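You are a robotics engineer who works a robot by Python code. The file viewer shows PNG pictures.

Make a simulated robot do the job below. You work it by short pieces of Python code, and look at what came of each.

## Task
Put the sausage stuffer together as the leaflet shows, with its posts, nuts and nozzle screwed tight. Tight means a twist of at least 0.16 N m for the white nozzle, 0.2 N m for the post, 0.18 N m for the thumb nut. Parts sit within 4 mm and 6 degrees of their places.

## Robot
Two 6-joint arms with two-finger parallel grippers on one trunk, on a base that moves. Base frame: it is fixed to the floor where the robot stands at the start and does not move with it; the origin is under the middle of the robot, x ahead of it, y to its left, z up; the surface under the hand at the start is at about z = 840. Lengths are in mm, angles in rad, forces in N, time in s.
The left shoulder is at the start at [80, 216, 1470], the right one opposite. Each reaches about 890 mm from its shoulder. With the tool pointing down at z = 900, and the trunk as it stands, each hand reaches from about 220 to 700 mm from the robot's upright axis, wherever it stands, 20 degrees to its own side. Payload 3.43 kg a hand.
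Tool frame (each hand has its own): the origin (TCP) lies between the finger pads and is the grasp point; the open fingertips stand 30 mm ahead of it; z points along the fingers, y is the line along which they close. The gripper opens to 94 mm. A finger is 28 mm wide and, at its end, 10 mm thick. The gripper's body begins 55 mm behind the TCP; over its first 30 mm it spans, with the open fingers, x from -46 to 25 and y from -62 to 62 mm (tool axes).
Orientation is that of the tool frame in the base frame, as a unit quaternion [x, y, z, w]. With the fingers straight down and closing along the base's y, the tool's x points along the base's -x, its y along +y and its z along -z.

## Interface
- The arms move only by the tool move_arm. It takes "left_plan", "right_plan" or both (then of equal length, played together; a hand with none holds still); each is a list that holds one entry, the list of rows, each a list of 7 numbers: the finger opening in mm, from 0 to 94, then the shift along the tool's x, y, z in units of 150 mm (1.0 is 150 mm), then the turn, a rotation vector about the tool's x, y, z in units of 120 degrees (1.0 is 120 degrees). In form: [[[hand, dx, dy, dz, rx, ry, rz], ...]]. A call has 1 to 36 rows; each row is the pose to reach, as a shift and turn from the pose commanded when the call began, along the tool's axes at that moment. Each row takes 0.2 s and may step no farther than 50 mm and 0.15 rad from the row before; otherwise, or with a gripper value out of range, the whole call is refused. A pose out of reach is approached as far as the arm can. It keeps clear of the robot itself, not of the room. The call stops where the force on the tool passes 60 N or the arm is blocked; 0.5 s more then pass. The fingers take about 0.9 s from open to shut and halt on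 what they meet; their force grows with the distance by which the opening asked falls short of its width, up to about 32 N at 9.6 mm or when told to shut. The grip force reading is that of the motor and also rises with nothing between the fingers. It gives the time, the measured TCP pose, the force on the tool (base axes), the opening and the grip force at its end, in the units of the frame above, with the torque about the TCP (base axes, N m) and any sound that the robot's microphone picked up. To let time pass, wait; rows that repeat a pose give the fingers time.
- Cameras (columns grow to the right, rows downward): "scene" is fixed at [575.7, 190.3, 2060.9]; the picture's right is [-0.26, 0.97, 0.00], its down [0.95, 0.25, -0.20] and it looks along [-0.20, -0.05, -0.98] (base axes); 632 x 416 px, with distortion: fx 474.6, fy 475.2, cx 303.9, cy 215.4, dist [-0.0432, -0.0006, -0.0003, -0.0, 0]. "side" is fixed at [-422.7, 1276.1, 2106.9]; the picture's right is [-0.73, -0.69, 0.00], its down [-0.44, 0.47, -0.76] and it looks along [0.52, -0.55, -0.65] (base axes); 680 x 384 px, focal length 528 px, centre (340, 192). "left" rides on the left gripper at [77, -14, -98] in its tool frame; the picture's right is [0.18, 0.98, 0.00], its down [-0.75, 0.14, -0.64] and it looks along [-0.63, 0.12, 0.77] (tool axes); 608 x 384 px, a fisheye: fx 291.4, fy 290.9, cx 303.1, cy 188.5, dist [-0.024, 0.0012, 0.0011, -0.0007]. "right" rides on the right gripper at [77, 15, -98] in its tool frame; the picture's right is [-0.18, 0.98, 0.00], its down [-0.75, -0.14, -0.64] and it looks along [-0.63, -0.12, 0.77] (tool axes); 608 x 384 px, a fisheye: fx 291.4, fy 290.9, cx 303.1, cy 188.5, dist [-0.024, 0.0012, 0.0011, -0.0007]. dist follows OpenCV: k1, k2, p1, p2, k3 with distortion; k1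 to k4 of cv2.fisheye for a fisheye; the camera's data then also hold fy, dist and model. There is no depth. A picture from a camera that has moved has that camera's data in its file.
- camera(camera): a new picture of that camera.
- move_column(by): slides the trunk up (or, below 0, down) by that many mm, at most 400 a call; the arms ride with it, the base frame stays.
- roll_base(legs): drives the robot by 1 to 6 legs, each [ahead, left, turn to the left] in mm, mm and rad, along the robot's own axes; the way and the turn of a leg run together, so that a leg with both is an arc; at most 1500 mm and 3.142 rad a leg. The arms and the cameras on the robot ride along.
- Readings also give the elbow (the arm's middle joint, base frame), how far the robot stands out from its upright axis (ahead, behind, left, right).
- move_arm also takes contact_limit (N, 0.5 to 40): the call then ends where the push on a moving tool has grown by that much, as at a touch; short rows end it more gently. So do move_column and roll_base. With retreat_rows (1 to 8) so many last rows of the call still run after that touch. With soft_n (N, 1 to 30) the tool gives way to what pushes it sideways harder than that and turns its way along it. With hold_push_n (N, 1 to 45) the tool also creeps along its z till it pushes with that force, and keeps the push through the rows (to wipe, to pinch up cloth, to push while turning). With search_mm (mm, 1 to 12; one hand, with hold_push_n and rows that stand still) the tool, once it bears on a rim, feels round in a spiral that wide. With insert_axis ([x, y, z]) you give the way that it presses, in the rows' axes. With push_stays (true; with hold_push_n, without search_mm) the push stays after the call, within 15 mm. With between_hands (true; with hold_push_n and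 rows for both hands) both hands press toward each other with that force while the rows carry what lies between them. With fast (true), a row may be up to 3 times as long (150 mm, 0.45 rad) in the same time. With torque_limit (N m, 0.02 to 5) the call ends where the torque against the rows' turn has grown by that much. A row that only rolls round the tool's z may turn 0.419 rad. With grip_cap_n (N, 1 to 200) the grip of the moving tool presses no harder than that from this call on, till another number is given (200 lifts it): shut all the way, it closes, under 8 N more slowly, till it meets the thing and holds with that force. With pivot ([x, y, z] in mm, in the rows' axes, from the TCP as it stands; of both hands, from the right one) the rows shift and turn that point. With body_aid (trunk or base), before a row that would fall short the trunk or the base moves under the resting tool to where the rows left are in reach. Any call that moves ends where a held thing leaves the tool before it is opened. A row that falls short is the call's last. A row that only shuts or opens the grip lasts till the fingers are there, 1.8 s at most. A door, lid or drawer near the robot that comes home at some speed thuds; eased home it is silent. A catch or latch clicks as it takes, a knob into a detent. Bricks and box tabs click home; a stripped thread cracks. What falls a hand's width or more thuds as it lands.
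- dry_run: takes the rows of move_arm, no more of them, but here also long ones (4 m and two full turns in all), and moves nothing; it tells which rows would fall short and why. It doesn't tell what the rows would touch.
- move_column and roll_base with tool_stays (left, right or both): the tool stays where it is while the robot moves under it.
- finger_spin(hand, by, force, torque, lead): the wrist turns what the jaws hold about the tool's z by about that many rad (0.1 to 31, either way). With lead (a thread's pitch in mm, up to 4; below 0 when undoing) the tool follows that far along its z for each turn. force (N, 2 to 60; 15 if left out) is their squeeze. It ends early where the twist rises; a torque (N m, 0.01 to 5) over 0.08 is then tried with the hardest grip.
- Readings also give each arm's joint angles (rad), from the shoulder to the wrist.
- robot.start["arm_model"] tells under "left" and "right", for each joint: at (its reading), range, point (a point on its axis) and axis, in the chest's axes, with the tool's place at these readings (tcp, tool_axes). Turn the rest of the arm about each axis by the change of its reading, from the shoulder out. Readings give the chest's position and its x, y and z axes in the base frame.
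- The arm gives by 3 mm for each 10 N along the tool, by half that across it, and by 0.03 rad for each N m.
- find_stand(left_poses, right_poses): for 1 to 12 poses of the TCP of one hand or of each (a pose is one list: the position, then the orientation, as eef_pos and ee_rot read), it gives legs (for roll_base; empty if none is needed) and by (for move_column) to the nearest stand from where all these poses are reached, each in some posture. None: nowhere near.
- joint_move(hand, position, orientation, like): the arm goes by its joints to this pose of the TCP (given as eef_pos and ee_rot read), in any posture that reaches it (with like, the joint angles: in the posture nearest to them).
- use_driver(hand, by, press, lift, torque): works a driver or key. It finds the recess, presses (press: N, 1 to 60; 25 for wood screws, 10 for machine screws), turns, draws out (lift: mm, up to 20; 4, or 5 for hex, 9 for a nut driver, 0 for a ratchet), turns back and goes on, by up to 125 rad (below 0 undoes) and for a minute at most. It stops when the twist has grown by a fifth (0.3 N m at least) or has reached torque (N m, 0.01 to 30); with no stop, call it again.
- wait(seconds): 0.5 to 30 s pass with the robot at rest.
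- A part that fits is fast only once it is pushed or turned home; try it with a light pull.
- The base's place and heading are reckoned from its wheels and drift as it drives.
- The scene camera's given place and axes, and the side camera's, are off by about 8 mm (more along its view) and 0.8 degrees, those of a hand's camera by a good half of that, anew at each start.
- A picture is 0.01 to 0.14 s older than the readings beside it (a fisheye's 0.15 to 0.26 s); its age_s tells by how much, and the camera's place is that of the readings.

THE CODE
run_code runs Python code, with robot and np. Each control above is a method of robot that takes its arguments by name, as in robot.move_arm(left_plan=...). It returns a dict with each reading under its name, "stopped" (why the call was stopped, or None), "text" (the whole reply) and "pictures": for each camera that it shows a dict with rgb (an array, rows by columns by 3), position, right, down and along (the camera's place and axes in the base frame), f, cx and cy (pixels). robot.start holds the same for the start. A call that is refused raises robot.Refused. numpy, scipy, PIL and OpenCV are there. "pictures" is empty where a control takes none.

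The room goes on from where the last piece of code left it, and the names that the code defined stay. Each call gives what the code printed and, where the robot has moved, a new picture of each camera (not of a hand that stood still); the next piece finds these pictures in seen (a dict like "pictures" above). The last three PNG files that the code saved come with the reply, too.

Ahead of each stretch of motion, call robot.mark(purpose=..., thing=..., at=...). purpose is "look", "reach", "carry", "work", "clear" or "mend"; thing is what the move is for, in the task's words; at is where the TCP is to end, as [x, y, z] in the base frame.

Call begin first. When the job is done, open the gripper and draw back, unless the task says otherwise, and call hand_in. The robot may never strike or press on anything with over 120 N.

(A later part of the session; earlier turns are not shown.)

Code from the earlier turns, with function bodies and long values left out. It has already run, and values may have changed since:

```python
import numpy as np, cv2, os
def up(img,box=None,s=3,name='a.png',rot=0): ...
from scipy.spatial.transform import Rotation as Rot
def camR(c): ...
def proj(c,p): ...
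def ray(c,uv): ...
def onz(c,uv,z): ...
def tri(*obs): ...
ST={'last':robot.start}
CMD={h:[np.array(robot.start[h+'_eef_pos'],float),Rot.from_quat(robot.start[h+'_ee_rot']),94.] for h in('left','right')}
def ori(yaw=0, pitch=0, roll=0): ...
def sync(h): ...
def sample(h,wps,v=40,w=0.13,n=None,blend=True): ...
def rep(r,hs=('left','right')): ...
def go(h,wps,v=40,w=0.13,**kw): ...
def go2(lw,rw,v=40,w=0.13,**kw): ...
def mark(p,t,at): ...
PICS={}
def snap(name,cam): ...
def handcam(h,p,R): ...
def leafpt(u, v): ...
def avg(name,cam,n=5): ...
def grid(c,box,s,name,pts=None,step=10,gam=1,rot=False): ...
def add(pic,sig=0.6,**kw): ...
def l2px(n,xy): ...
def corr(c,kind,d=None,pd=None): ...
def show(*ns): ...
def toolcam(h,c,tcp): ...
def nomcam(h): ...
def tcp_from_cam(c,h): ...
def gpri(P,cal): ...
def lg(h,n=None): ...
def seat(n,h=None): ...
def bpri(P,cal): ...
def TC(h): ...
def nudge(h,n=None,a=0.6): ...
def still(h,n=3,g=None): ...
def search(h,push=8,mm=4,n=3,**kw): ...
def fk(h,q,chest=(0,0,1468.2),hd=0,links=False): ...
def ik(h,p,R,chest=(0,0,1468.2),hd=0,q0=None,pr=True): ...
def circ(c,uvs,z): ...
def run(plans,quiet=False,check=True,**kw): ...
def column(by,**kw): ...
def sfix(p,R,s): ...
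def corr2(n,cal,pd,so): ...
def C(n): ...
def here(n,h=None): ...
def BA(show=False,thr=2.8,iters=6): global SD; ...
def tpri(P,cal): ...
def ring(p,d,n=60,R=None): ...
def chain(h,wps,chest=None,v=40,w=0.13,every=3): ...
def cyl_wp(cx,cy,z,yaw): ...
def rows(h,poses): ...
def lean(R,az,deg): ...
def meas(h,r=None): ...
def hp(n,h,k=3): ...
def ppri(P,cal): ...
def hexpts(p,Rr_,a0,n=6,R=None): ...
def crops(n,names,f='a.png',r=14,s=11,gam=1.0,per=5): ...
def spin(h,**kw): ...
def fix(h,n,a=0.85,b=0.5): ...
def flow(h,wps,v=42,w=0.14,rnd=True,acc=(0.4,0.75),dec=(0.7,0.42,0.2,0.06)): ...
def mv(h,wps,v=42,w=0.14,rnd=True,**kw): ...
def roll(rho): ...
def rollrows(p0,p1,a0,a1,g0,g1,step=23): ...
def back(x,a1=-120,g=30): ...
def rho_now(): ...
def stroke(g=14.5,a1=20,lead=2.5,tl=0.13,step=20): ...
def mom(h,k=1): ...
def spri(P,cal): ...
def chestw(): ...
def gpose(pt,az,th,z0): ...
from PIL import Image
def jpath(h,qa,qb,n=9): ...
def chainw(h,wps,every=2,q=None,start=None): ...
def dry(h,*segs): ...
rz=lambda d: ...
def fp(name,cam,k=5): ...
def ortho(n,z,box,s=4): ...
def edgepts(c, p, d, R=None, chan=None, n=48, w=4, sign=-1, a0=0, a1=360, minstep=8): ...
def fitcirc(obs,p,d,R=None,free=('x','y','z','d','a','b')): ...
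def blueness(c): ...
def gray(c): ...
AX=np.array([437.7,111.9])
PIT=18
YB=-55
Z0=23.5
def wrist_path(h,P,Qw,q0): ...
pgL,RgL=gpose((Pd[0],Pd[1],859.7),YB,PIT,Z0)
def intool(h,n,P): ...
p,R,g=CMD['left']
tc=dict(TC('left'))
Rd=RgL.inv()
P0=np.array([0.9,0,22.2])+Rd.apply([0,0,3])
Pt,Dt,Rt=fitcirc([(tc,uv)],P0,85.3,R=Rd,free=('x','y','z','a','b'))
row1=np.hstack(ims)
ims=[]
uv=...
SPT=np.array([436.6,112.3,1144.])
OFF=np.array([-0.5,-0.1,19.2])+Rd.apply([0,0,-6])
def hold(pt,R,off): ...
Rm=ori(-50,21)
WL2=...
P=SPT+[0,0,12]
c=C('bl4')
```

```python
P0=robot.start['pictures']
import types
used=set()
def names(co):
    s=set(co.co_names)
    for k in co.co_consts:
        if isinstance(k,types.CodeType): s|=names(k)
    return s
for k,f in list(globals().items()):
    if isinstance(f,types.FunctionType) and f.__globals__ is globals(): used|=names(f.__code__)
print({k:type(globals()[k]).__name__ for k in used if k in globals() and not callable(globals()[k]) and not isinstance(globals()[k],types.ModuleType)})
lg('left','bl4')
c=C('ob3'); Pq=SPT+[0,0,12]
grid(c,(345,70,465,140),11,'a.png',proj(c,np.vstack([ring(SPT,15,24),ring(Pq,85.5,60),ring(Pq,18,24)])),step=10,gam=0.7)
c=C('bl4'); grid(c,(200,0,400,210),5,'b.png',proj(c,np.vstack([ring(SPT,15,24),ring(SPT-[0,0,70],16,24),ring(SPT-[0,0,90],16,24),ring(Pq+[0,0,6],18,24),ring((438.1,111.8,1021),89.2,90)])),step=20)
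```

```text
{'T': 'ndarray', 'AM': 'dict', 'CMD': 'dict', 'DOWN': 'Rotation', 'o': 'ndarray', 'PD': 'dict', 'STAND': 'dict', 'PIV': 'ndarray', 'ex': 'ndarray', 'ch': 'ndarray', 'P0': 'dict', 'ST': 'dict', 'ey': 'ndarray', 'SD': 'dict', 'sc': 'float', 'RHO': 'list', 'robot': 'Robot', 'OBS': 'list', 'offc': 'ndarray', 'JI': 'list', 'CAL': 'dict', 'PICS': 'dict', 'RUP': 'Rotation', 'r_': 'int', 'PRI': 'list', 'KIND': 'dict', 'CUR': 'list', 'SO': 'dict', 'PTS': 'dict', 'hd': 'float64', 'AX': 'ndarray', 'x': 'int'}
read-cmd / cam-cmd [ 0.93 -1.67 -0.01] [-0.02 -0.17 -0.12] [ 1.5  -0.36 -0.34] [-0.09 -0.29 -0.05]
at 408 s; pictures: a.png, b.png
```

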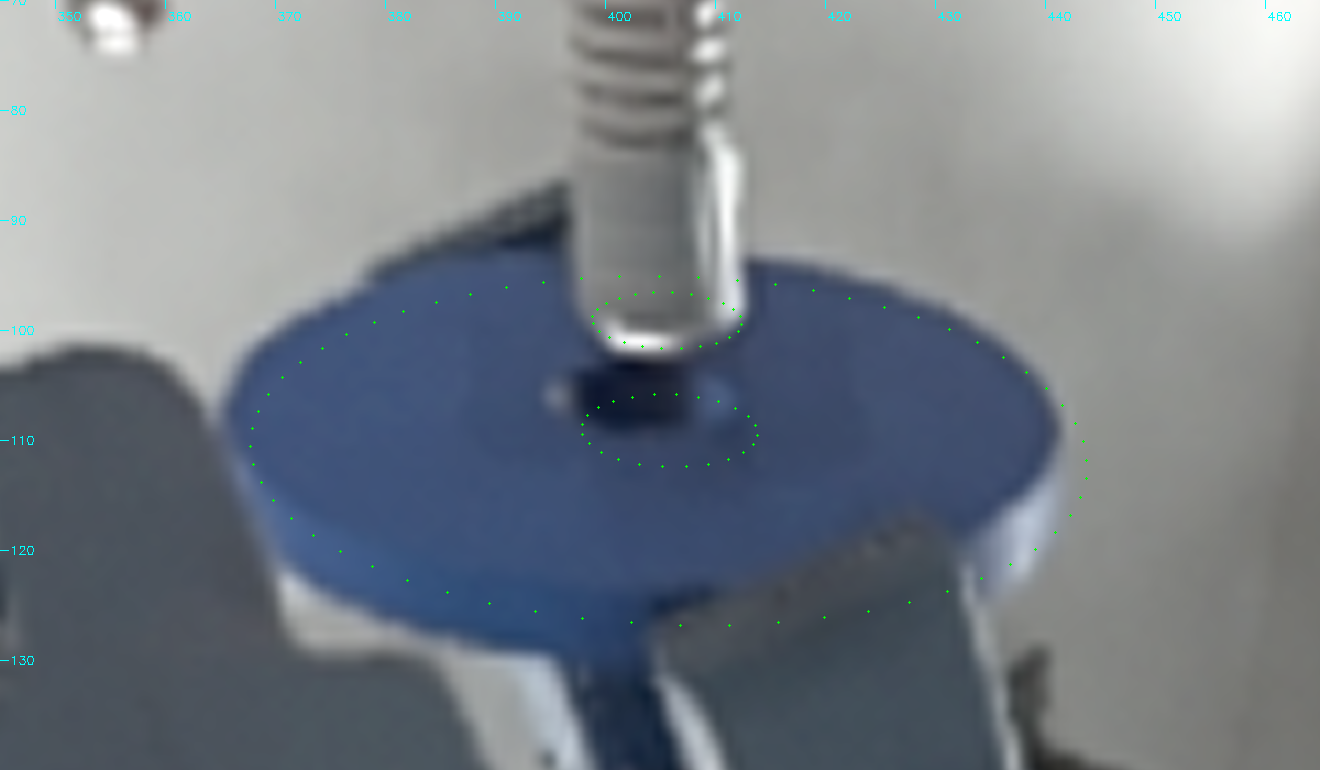

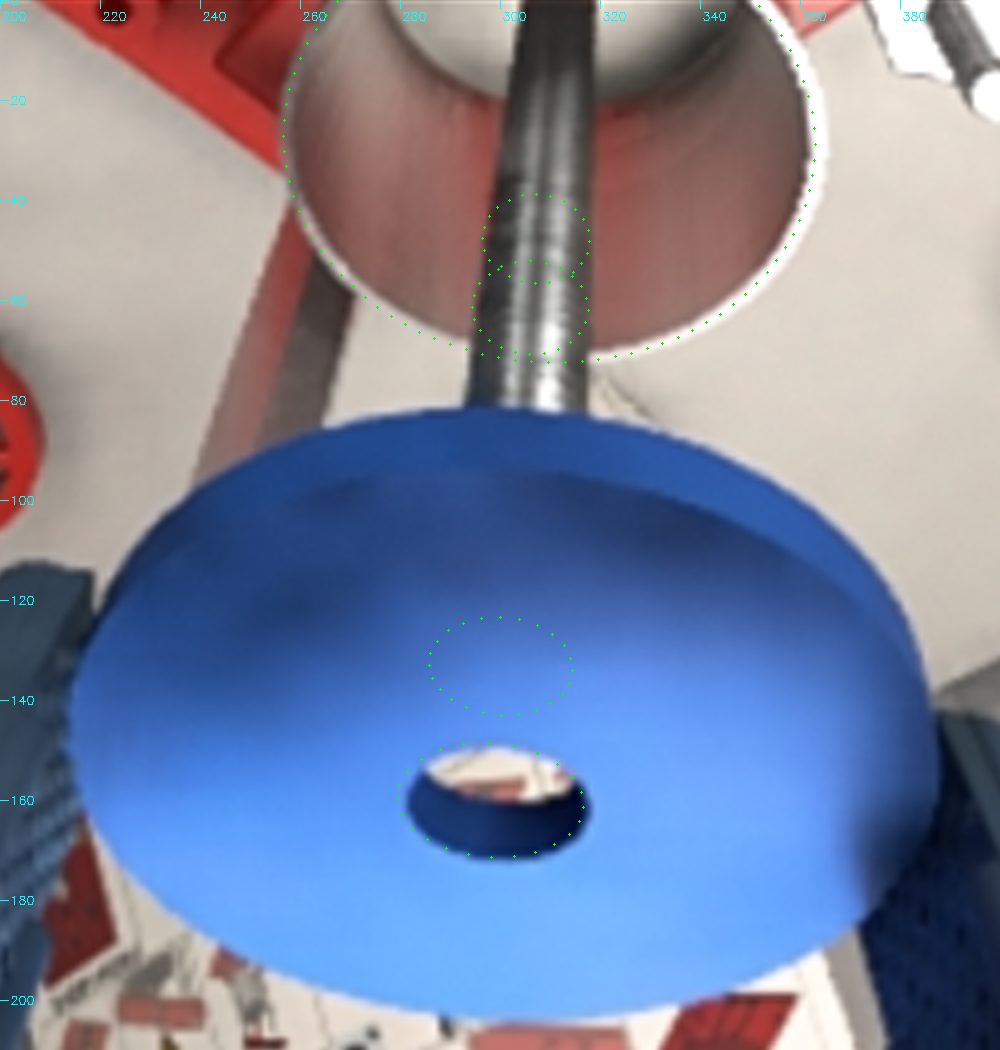

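```python
p,R,g=CMD['left']; p1=p+[-0.5,1.2,0]
r=go('left',[(p1+[0,0,-4],R,g,4),(p1+[0,0,-20],R,g,4),(p1+[0.4,-0.2,-86],R,g,8)],contact_limit=3)
hp('bl5','left'); hp('ob4','right'); fp('S14','scene'); lg('left','bl5')
c=C('ob4'); Pq=np.array([*SPT[:2],1067])
grid(c,(325,0,475,120),9,'a.png',proj(c,np.vstack([ring(SPT,15,24),ring(Pq,85.5,60),ring(Pq,18,24)])),step=10,gam=0.7)
```

```text
t 412.3 stopped: None
  left [ 432.84  116.54 1093.2 ] z [0.185, -0.254, -0.95] yaw -54.9 F [0.2, 0.1, -0.2] M [0.01, 0.01, -0.01] w 83.7 gf 32.3 q [-0.515, 0.51, 0.0, 1.442, 0.133, -1.662, -0.419]
  > left joints allow a turn about the tool's z of: [2.443, -3.316]
read-cmd / cam-cmd [-0.07 -2.07 -0.91] [-0.06 -0.41  0.12] [-0.45  0.15  0.17] [ 0.   -0.39  0.12]
at 412 s; pictures: scene, left, side, a.png
```

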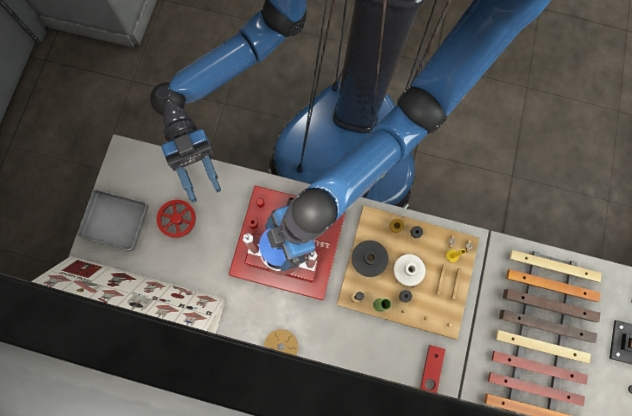

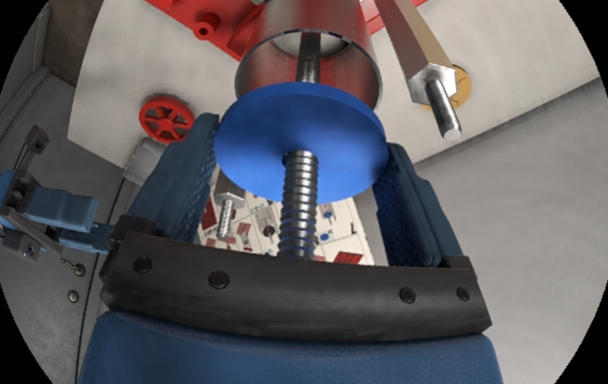

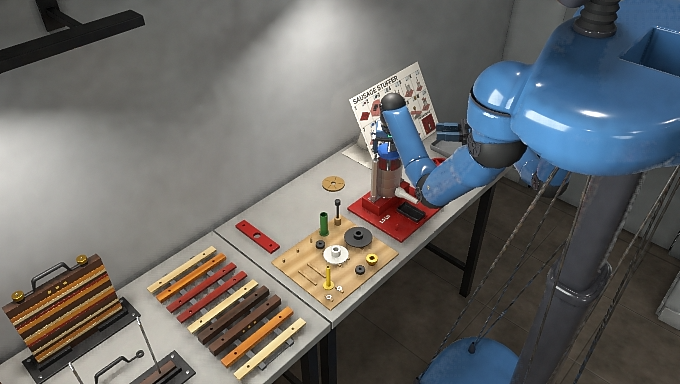

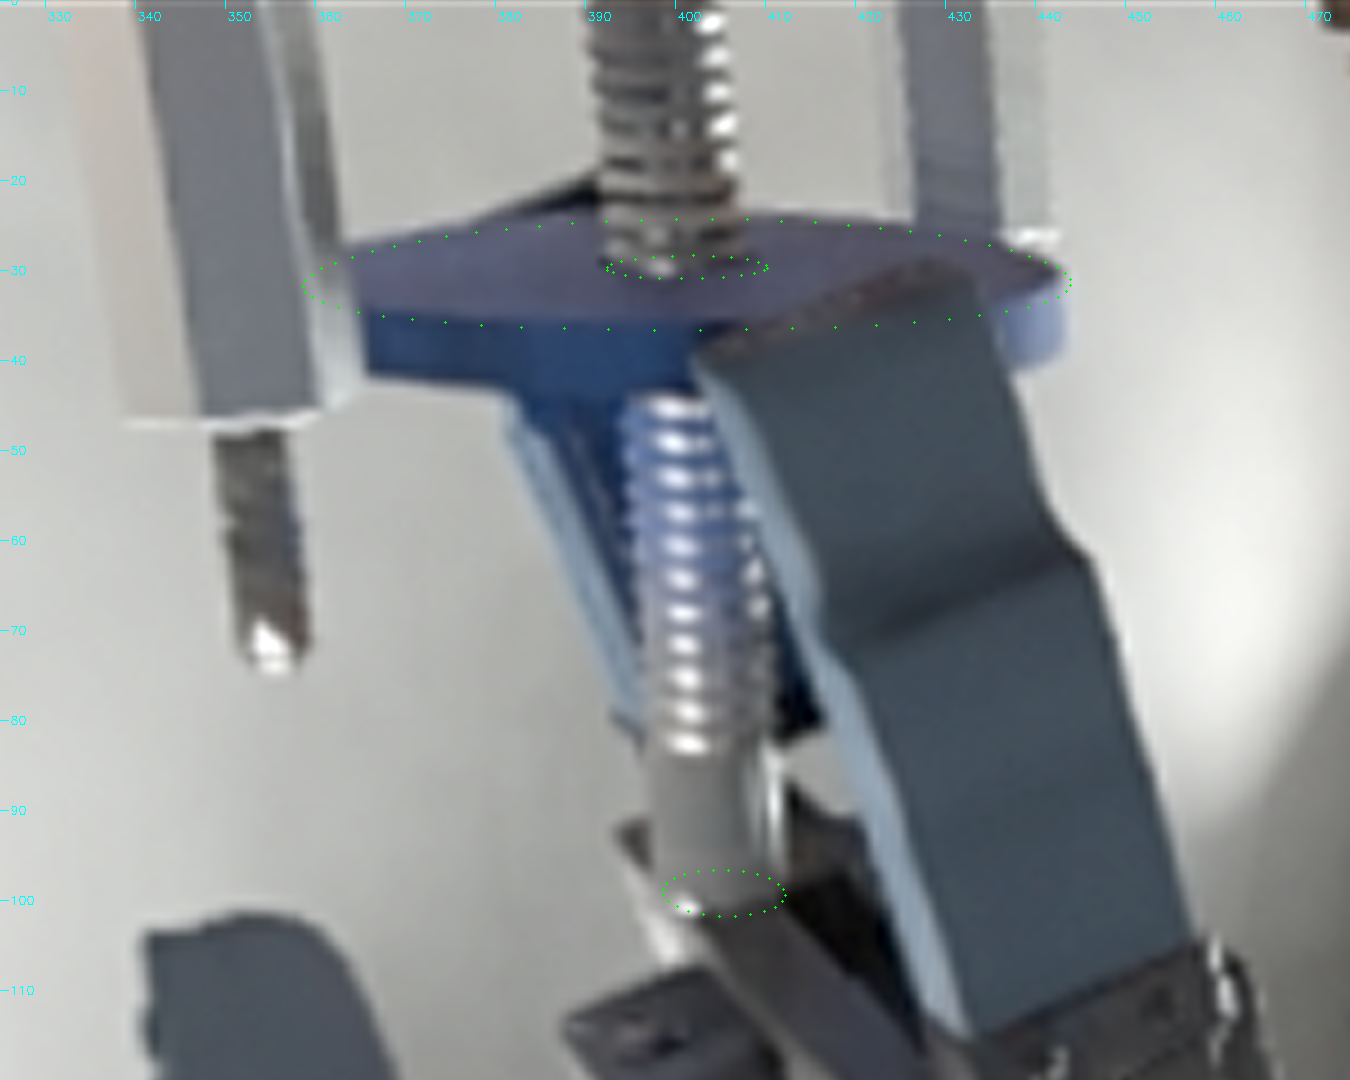

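```python
mark('clear','blue seal disc',CMD['left'][0])
p,R,g=CMD['left']
r=run({'left':[(p,R,94)]})
print(r['text'])
hp('bl6','left'); fp('S15','scene')
grid(C('bl6'),(200,0,420,160),5,'a.png',None,step=20)
```

```text
t 413.0 stopped: None
  left [ 433.04  116.24 1092.7 ] z [0.18, -0.252, -0.951] yaw -55.1 F [-0.9, 0.1, -0.2] M [-0.01, -0.02, -0.02] w 93.9 gf 0.1 q [-0.515, 0.511, 0.0, 1.438, 0.133, -1.66, -0.421]
  > left_mean force: [-0.08, 0.31, -0.05]
  > right_mean force: [0.13, -0.02, 0.2]
  > left joints allow a turn about the tool's z of: [2.443, -3.316]
t: 413.0
left_eef_pos: [429.0, 117.1, 1092.7]
left_ee_rot: [0.458, 0.875, -0.071, 0.14]
left_contact_force: [-0.9, 0.1, -0.2]
left_mean force: [-0.08, 0.31, -0.05]
left_moment: [-0.01, -0.02, -0.02]
left_grip_width: 93.9
left_grip_force: 0.1
left_joint angles: [-0.515, 0.511, 0.0, 1.438, 0.133, -1.66, -0.421]
left_elbow: [122.8, 322.7, 1204.8]
right_eef_pos: [348.7, -85.0, 1088.9]
right_ee_rot: [-0.233, 0.679, 0.227, 0.658]
right_contact_force: [0.9, 1.2, 0.0]
right_mean force: [0.13, -0.02, 0.2]
right_moment: [0.01, -0.02, -0.03]
right_grip_width: 44.0
right_grip_force: 0.0
right_joint angles: [0.691, -0.099, 0.0, 1.655, 1.543, -1.349, -1.58]
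right_elbow: [-60.0, -6.8, 1137.6]
left joints allow a turn about the tool's z of: [2.443, -3.316]
trunk travel left (down, up): [-835.0, 5.0]
robot x, y, heading: [-140.6, 207.3, 0.006]
stands out: [628.0, 408.0, 361.0, 472.0]
chest position: [-139.5, 206.7, 1503.7]
chest axes: [[1.0, 0.004, -0.0002], [-0.004, 1.0, 0.0001], [0.0002, -0.0001, 1.0]]
at 413 s; pictures: scene, left, side, a.png
```

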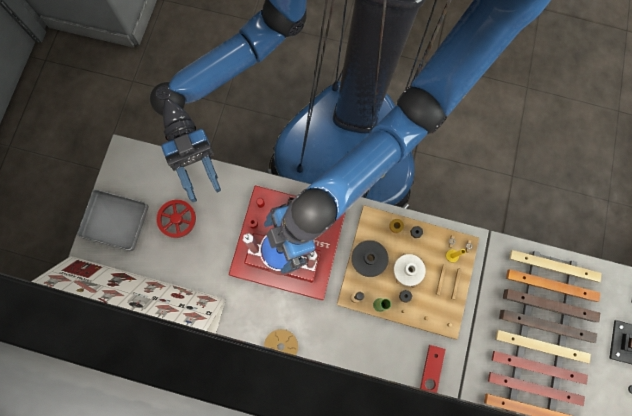

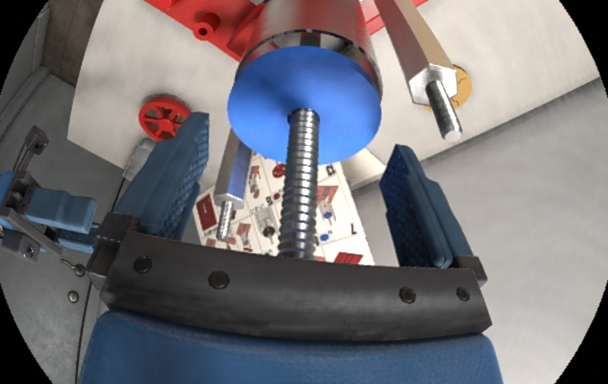

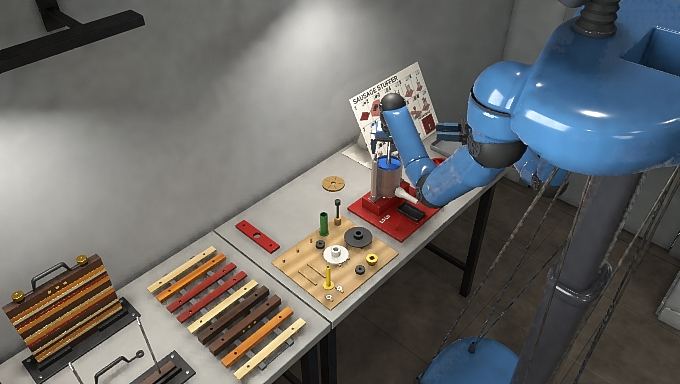

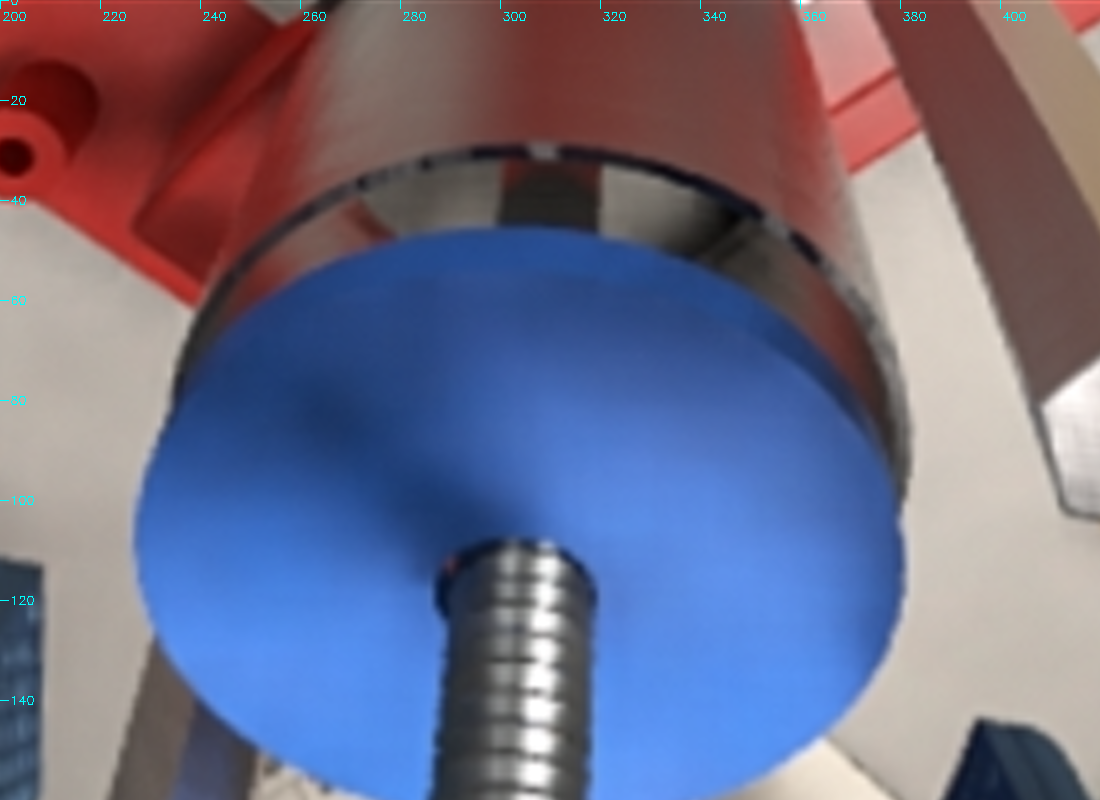

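```python
r=robot.wait(seconds=0.8); ST['last']=r; rep(r,['left'])
hp('bl7','left'); fp('S16','scene'); fp('D16','side')
grid(C('bl7'),(200,0,420,160),5,'a.png',None,step=20)
```

```text
t 413.8 stopped: None
  left [ 433.04  116.34 1092.7 ] z [0.18, -0.252, -0.951] yaw -55.1 F [-0.2, 0.9, 0.3] M [0.01, -0.03, -0.02] w 93.9 gf 0.0 q [-0.515, 0.511, 0.0, 1.438, 0.133, -1.66, -0.421]
  > left_mean force: [-0.32, 0.13, 0.1]
  > right_mean force: [0.09, 0.03, -0.15]
at 414 s; pictures: scene, side, a.png
```

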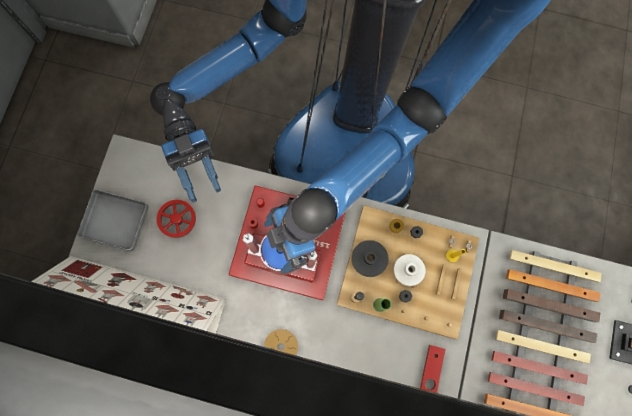

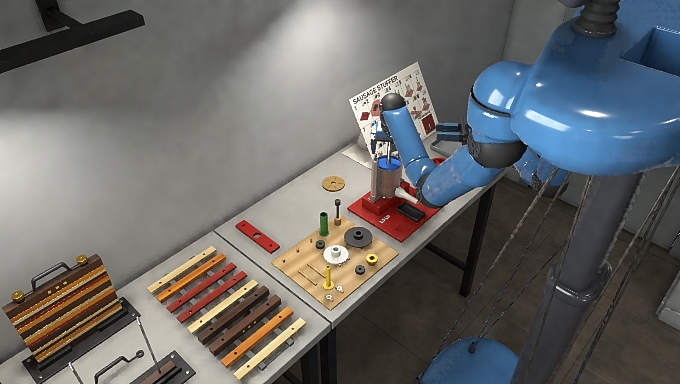

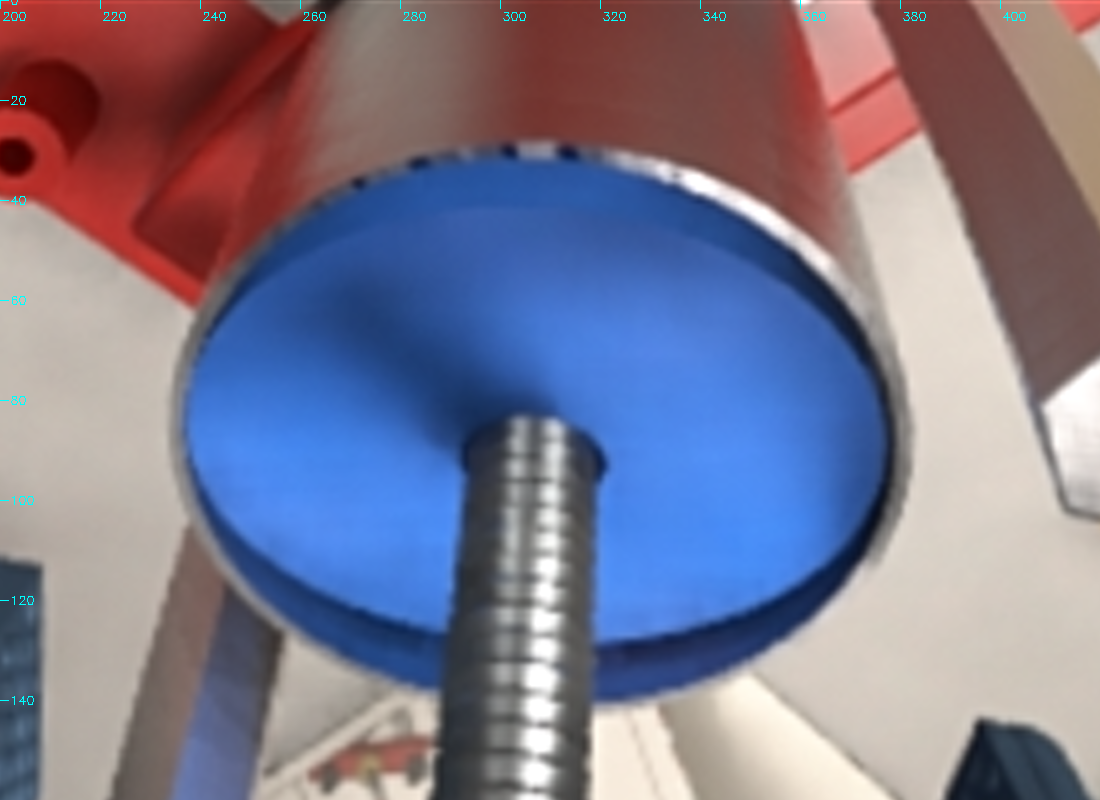

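```python
c=C('bl7')
uvr=edgepts(c,(438.1,111.8,1021),91.3,chan=gray(c),w=2,sign=0,n=90,minstep=6)
top=np.array([(237.3,85),(239,73),(246,63.5),(260,52.5),(280,44.3),(300,41.2),(320,42),(340,47.8),(360,60),(371,71.5),(377,84),(377.5,93),(373,104),(360,116),(340,124.8),(323,128),(285,126),(270,121.5),(255,114),(245,105),(239,95)],float)
Rg0=Rot.from_rotvec(np.radians(13)*np.array([np.cos(np.radians(35)),np.sin(np.radians(35)),0]))
print(Rg0.apply([0,0,1]))
Pb,Db,Rb=fitcirc([(c,top)],(437,112,1019),85.5,R=Rg0,free=('x','y','z','a','b')); nb=Rb.apply([0,0,1]); print(nb,np.degrees(np.arccos(nb[2])),np.degrees(np.arctan2(nb[1],nb[0])))
rim=np.array([(234.2,82),(237,65),(247,51),(262,39),(280,31.3),(300,28.2),(320,29),(340,35),(360,46.5),(375,64),(382,84),(381,100),(373,115),(360,127),(340,137.5),(323,140.5),(285,138.8),(270,134),(255,125.5),(243,113),(236,98)],float)
Pr,Dr,_=fitcirc([(c,rim)],(438.1,111.8,1021),91.3,free=('x','y','d'))
grid(c,(220,10,400,160),7,'a.png',np.vstack([proj(c,ring(Pb,85.5,60,Rb)),proj(c,ring(Pb,18,24,Rb)),proj(c,ring(Pr,Dr,90))]),step=10)
hp('ob5','right'); c=C('ob5'); grid(c,(345,0,465,120),8,'b.png',proj(c,np.vstack([ring(SPT,15,24),ring((*SPT[:2],1050),16,24)])),step=10,gam=0.8)
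c=C('D16'); grid(c,(365,145,415,185),20,'c.png',np.vstack([proj(c,ring(Pb,85.5,60,Rb))]),step=10)
```

```text
[ 0.13 -0.18  0.97]
{'x': 437.39, 'y': 114.1, 'z': 1021.99, 'd': 85.5, 'a': -1.85, 'b': 1.96} rms 0.29 n 21
[ 0.16 -0.15  0.97] 12.88559757413564 -43.25829210211797
{'x': 438.4, 'y': 113.21, 'z': 1021.0, 'd': 91.8, 'a': 0.0, 'b': 0.0} rms 0.34 n 21
at 414 s; pictures: a.png, b.png, c.png
```

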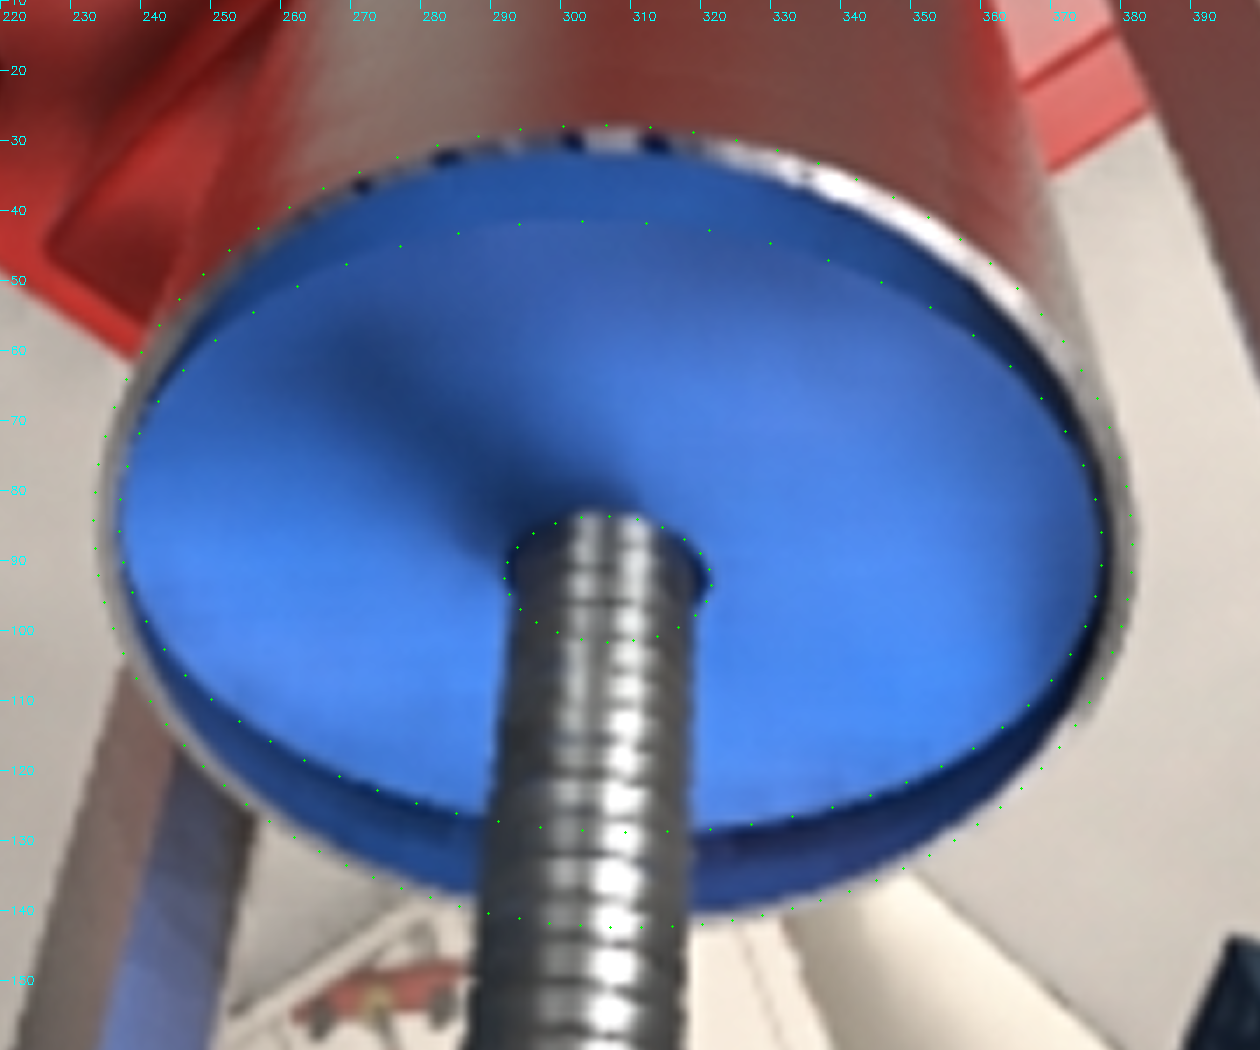

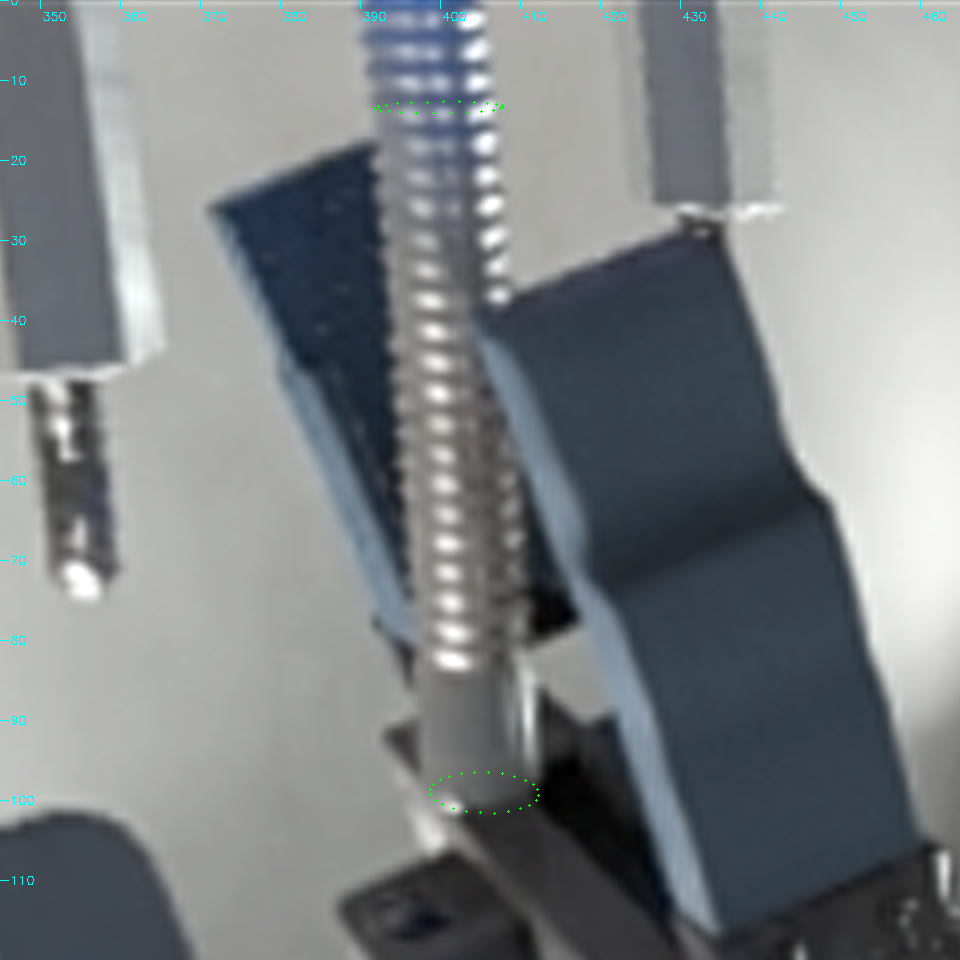

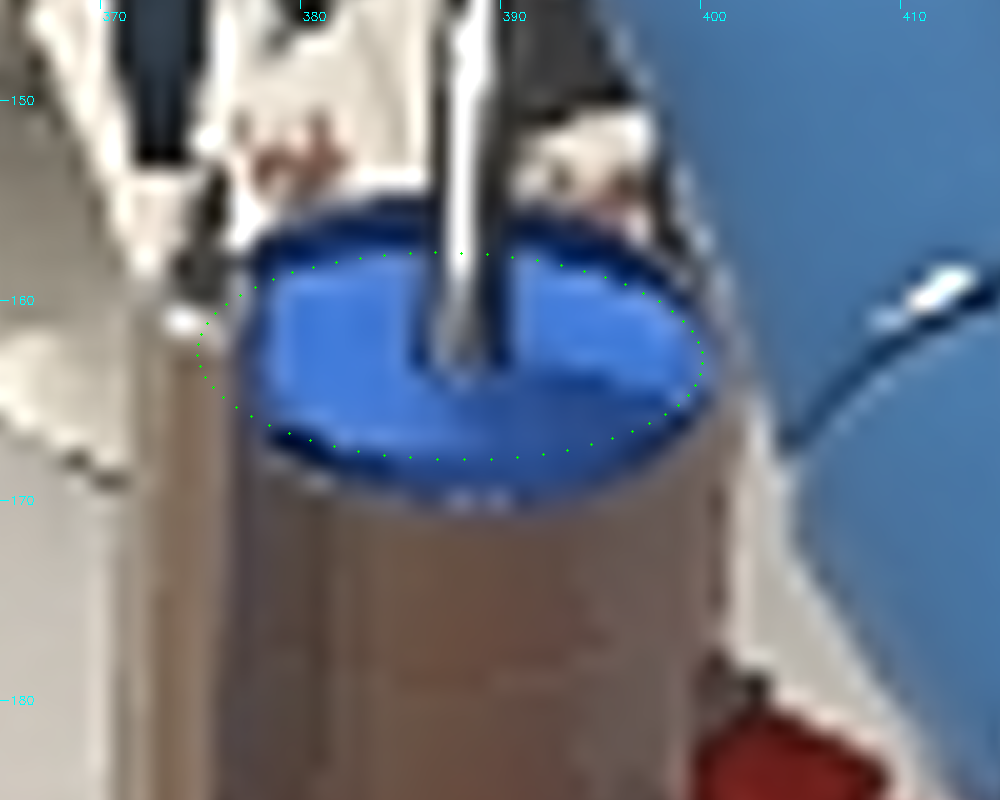

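```python
p,R,g=CMD['left']
mark('mend','blue seal disc',p+[1.7,-0.8,0])
run({'left':[(p,R,5)]})
hp('bl8','left')
r=go('left',[(p+[0,0,2],R,5,2),(p+[0.6,-0.3,4],R,5,2),(p+[2.0,-0.9,4],R,5,1),(p+[2.0,-0.9,4],R,5,1)])
hp('bl9','left'); fp('S17','scene'); hp('ob6','right')
a=grid(C('bl8'),(200,0,420,260),3,None,None,step=20); b=grid(C('bl9'),(200,0,420,260),3,None,None,step=20)
Image.fromarray(np.hstack([a,b])).save('a.png')
```

```text
t 415.0 stopped: None
  left [ 433.44  117.34 1093.6 ] z [0.182, -0.254, -0.95] yaw -54.9 F [2.3, 1.3, 0.4] M [-0.01, -0.02, 0.03] w 20.1 gf 31.6 q [-0.517, 0.511, 0.0, 1.438, 0.133, -1.66, -0.419]
  > left_mean force: [0.55, 0.0, 0.45]
  > right_mean force: [-0.01, -0.08, 0.03]
  > left joints allow a turn about the tool's z of: [2.443, -3.316]
t 416.3 stopped: None
  left [ 436.44  117.25 1096.6 ] z [0.177, -0.25, -0.952] yaw -55.0 F [0.0, -0.1, -4.1] M [0.04, 0.01, 0.0] w 20.4 gf 31.8 q [-0.513, 0.524, 0.0, 1.428, 0.133, -1.665, -0.421]
  > left joints allow a turn about the tool's z of: [2.443, -3.316]
  > heard: thud
at 416 s; pictures: scene, left, side, a.png
```

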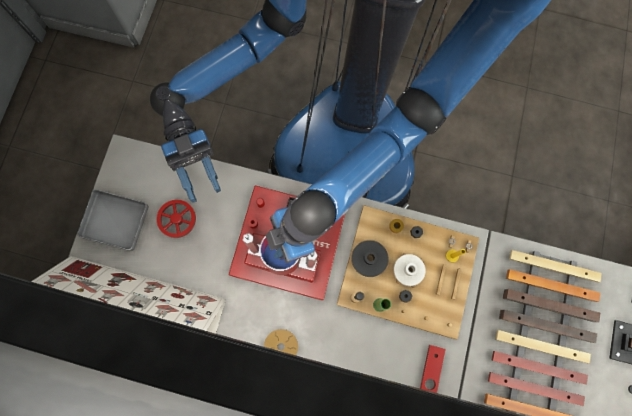

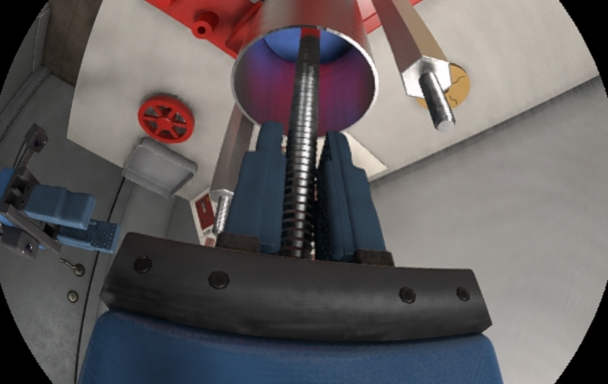

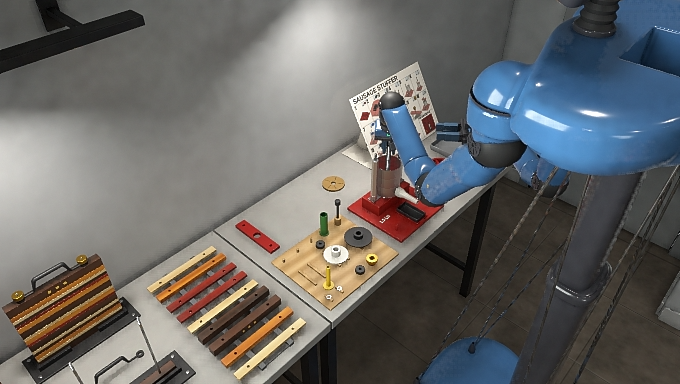

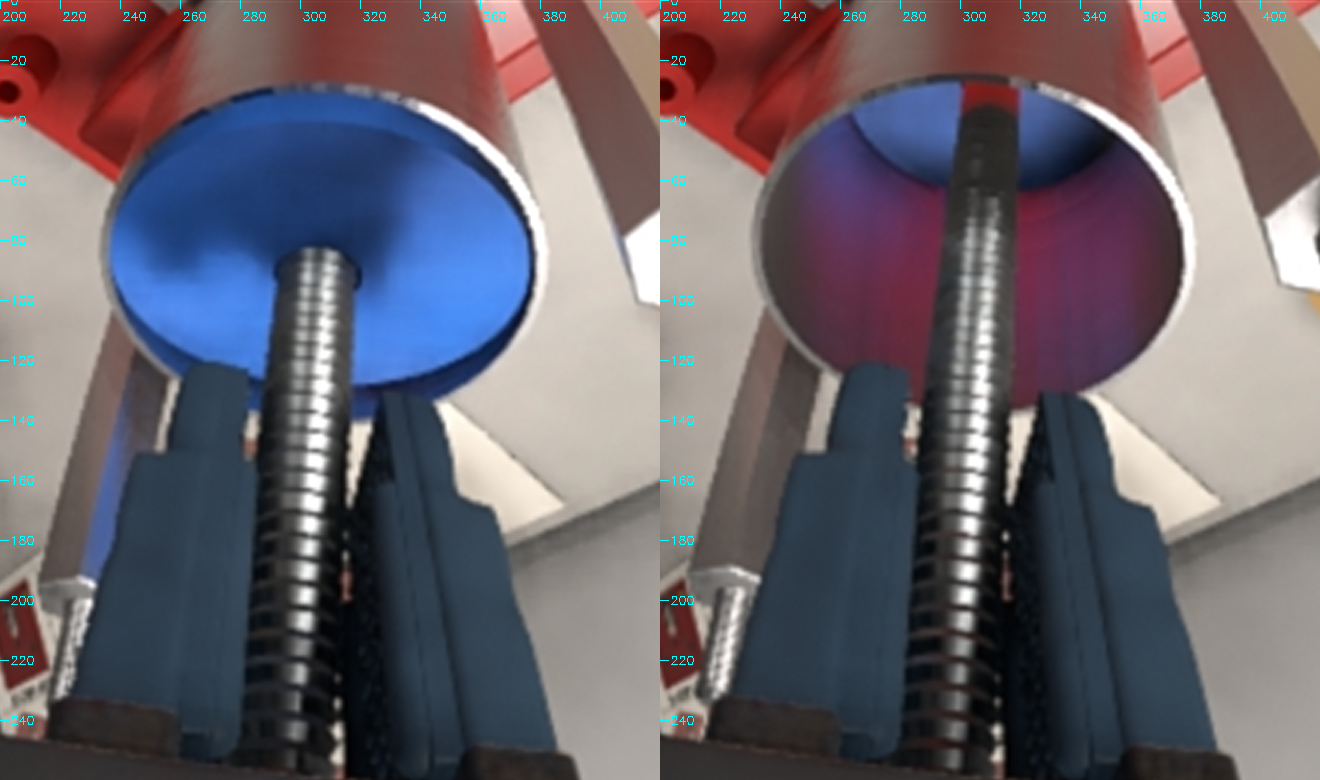

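```python
hp('ob6','right',6); hp('bl9','left',5)
c=C('bl9')
uv=edgepts(c,(438.4,113.2,1021),91.6,chan=gray(c),w=3,sign=0,n=90,minstep=6)
pts=np.vstack([ring((438.4,113.0,1021),91.6,60),ring((438.4,113.0,1021),16,20),ring((438.4,113.0,926),85.5,60),ring((438.4,113.0,960),16,20)])
grid(c,(220,10,400,160),7,'a.png',proj(c,pts),step=10)
ims=[]
for n in('ob5','ob6'):
    c=C(n); ims.append(grid(c,(380,0,425,110),9,None,proj(c,np.vstack([ring(SPT,16,24),ring((*SPT[:2],1050),16,24)])),step=10,gam=0.8))
Image.fromarray(np.hstack(ims)).save('b.png')
```

```text
at 416 s; pictures: a.png, b.png
```

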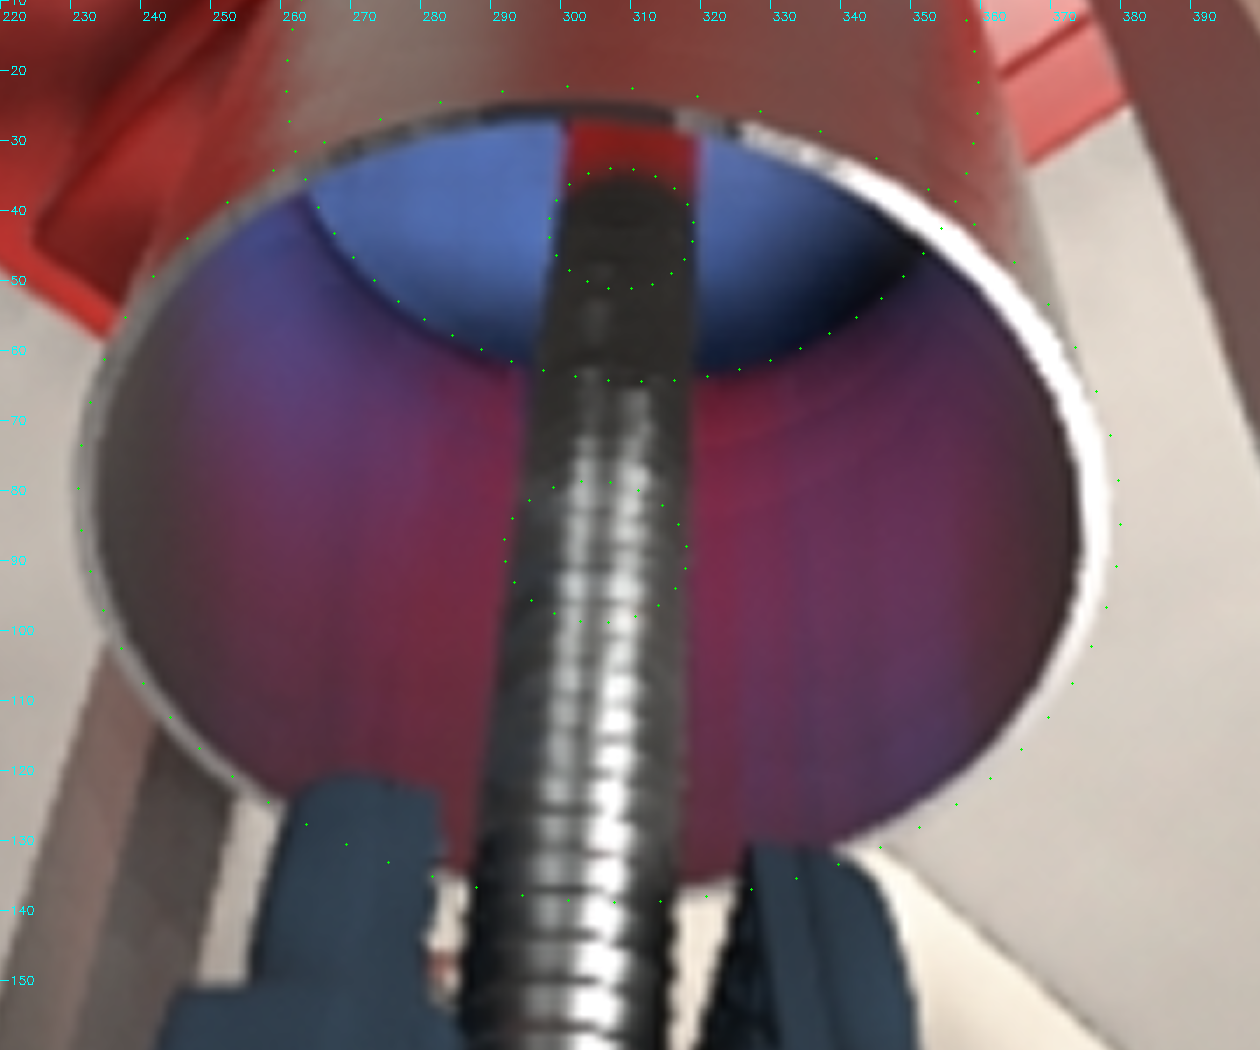

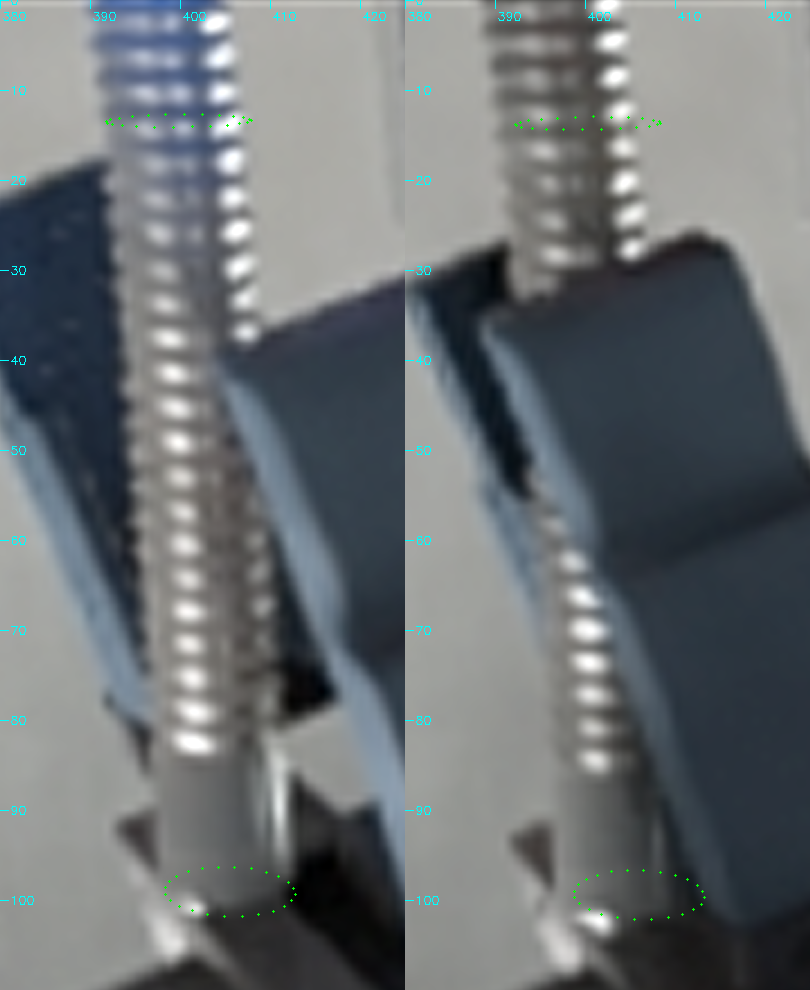

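```python
p,R,g=CMD['left']
r=go('left',[(p+[-0.5,-0.7,-1],R,5,1),(p+[-0.5,-0.7,-4.5],R,5,1.5),(p+[-0.5,-0.7,-4.5],R,5,1.5)])
p,R,g=CMD['left']
mark('clear','spindle',p+[-10,14,60])
run({'left':[(p,R,40)]},quiet=True)
hp('bl10','left'); hp('ob7','right',5)
WH=np.array([383.0,431.0,879.0]); RH=ori(-10,45)
pgH,_=gpose(WH,-10,45,23); preH=pgH+[-8,1.5,38]
WL=[(p+[-6,9,52],R,40,30),((405,215,1160),ori(-42,26),46),((372,380,1020),ori(-18,41),52),(preH,RH,54)]
q=chainw('left',WL)
WL2=[(pgH,RH,0)]+[gpose(pt,-10,45,23) for pt in [(385,428,960),(400,330,1100),(425,200,1185),(438,112,1180),(438,112,1018)]]
print(); chainw('left',WL2,q=q,start=(preH,RH,54)); dry('left',WL,WL2);
ims=[]
for n in('ob5','ob7'):
    c=C(n); ims.append(grid(c,(380,0,425,110),9,None,proj(c,np.vstack([ring(SPT,16,24),ring((*SPT[:2],1050),16,24)])),step=10,gam=0.8))
Image.fromarray(np.hstack(ims)).save('b.png')
grid(C('bl10'),(220,10,400,160),7,'a.png',None,step=10)
```

```text
t 417.7 stopped: None
  left [ 435.14  116.34 1093.1 ] z [0.181, -0.256, -0.95] yaw -55.0 F [0.5, -0.8, 1.8] M [-0.06, 0.03, 0.03] w 20.4 gf 31.8 q [-0.513, 0.52, 0.0, 1.422, 0.136, -1.655, -0.422]
  > left joints allow a turn about the tool's z of: [2.443, -3.316]
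left [ 433.  119. 1105.] q [-0.51  0.52  1.46  0.14 -1.69 -0.42] err 0.0 elbow [ 129.  319. 1208.]
left [ 425.  140. 1144.] q [-0.48  0.5   1.61  0.15 -1.82 -0.4 ] err 0.0 elbow [ 127.  326. 1205.]
left [ 407.  209. 1154.] q [-0.37  0.33  1.9   0.17 -1.81 -0.31] err 0.0 elbow [  86.  366. 1173.]
left [ 394.  270. 1113.] q [-0.26  0.14  2.    0.16 -1.62 -0.29] err 0.0 elbow [  27.  399. 1150.]
left [ 382.  329. 1063.] q [-0.13 -0.04  2.    0.18 -1.36 -0.3 ] err 0.0 elbow [ -33.  418. 1140.]
left [ 371.  385. 1010.] q [ 0.   -0.16  1.92  0.23 -1.07 -0.35] err 0.0 elbow [ -78.  421. 1140.]
left [362. 421. 956.] q [ 0.1  -0.2   1.77  0.29 -0.85 -0.43] err 0.0 elbow [ -93.  417. 1141.]
left [359. 434. 935.] q [ 0.13 -0.2   1.7   0.32 -0.76 -0.47] err 0.0 elbow [ -94.  416. 1141.]
left [359. 435. 933.] q [ 0.14 -0.2   1.69  0.33 -0.76 -0.47] err 0.0 elbow [ -94.  416. 1141.]

left [362. 435. 918.] q [ 0.13 -0.19  1.63  0.34 -0.71 -0.49] err 0.0 elbow [ -87.  417. 1141.]
left [368. 432. 942.] q [ 0.12 -0.19  1.7   0.3  -0.78 -0.44] err 0.0 elbow [ -87.  417. 1141.]
left [ 373.  405. 1014.] q [ 0.02 -0.19  1.93  0.18 -0.97 -0.25] err 0.0 elbow [ -89.  420. 1141.]
left [ 380.  359. 1079.] q [-0.13 -0.13  2.09  0.04 -1.17 -0.05] err 0.0 elbow [ -69.  422. 1140.]
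left [ 389.  305. 1135.] q [-0.3  -0.02  2.16 -0.08 -1.35  0.1 ] err 0.0 elbow [ -29.  413. 1141.]
left [ 402.  239. 1178.] q [-0.47  0.13  2.13 -0.2  -1.5   0.22] err 0.0 elbow [  19.  383. 1149.]
left [ 414.  167. 1199.] q [-0.62  0.28  2.   -0.3  -1.54  0.32] err 0.0 elbow [  54.  344. 1166.]
left [ 422.  115. 1169.] q [-0.7   0.33  1.82 -0.36 -1.44  0.44] err 0.0 elbow [  59.  324. 1173.]
left [ 422.  115. 1089.] q [-0.7   0.25  1.66 -0.38 -1.22  0.52] err 0.0 elbow [  40.  340. 1162.]
left [ 422.  115. 1045.] q [-0.7   0.23  1.55 -0.41 -1.1   0.58] err 0.0 elbow [  35.  344. 1160.]
left [ 422.  115. 1034.] q [-0.7   0.23  1.52 -0.41 -1.07  0.59] err 0.0 elbow [  34.  345. 1160.]
every row is in reach
at 418 s; pictures: scene, left, side, b.png, a.png
```

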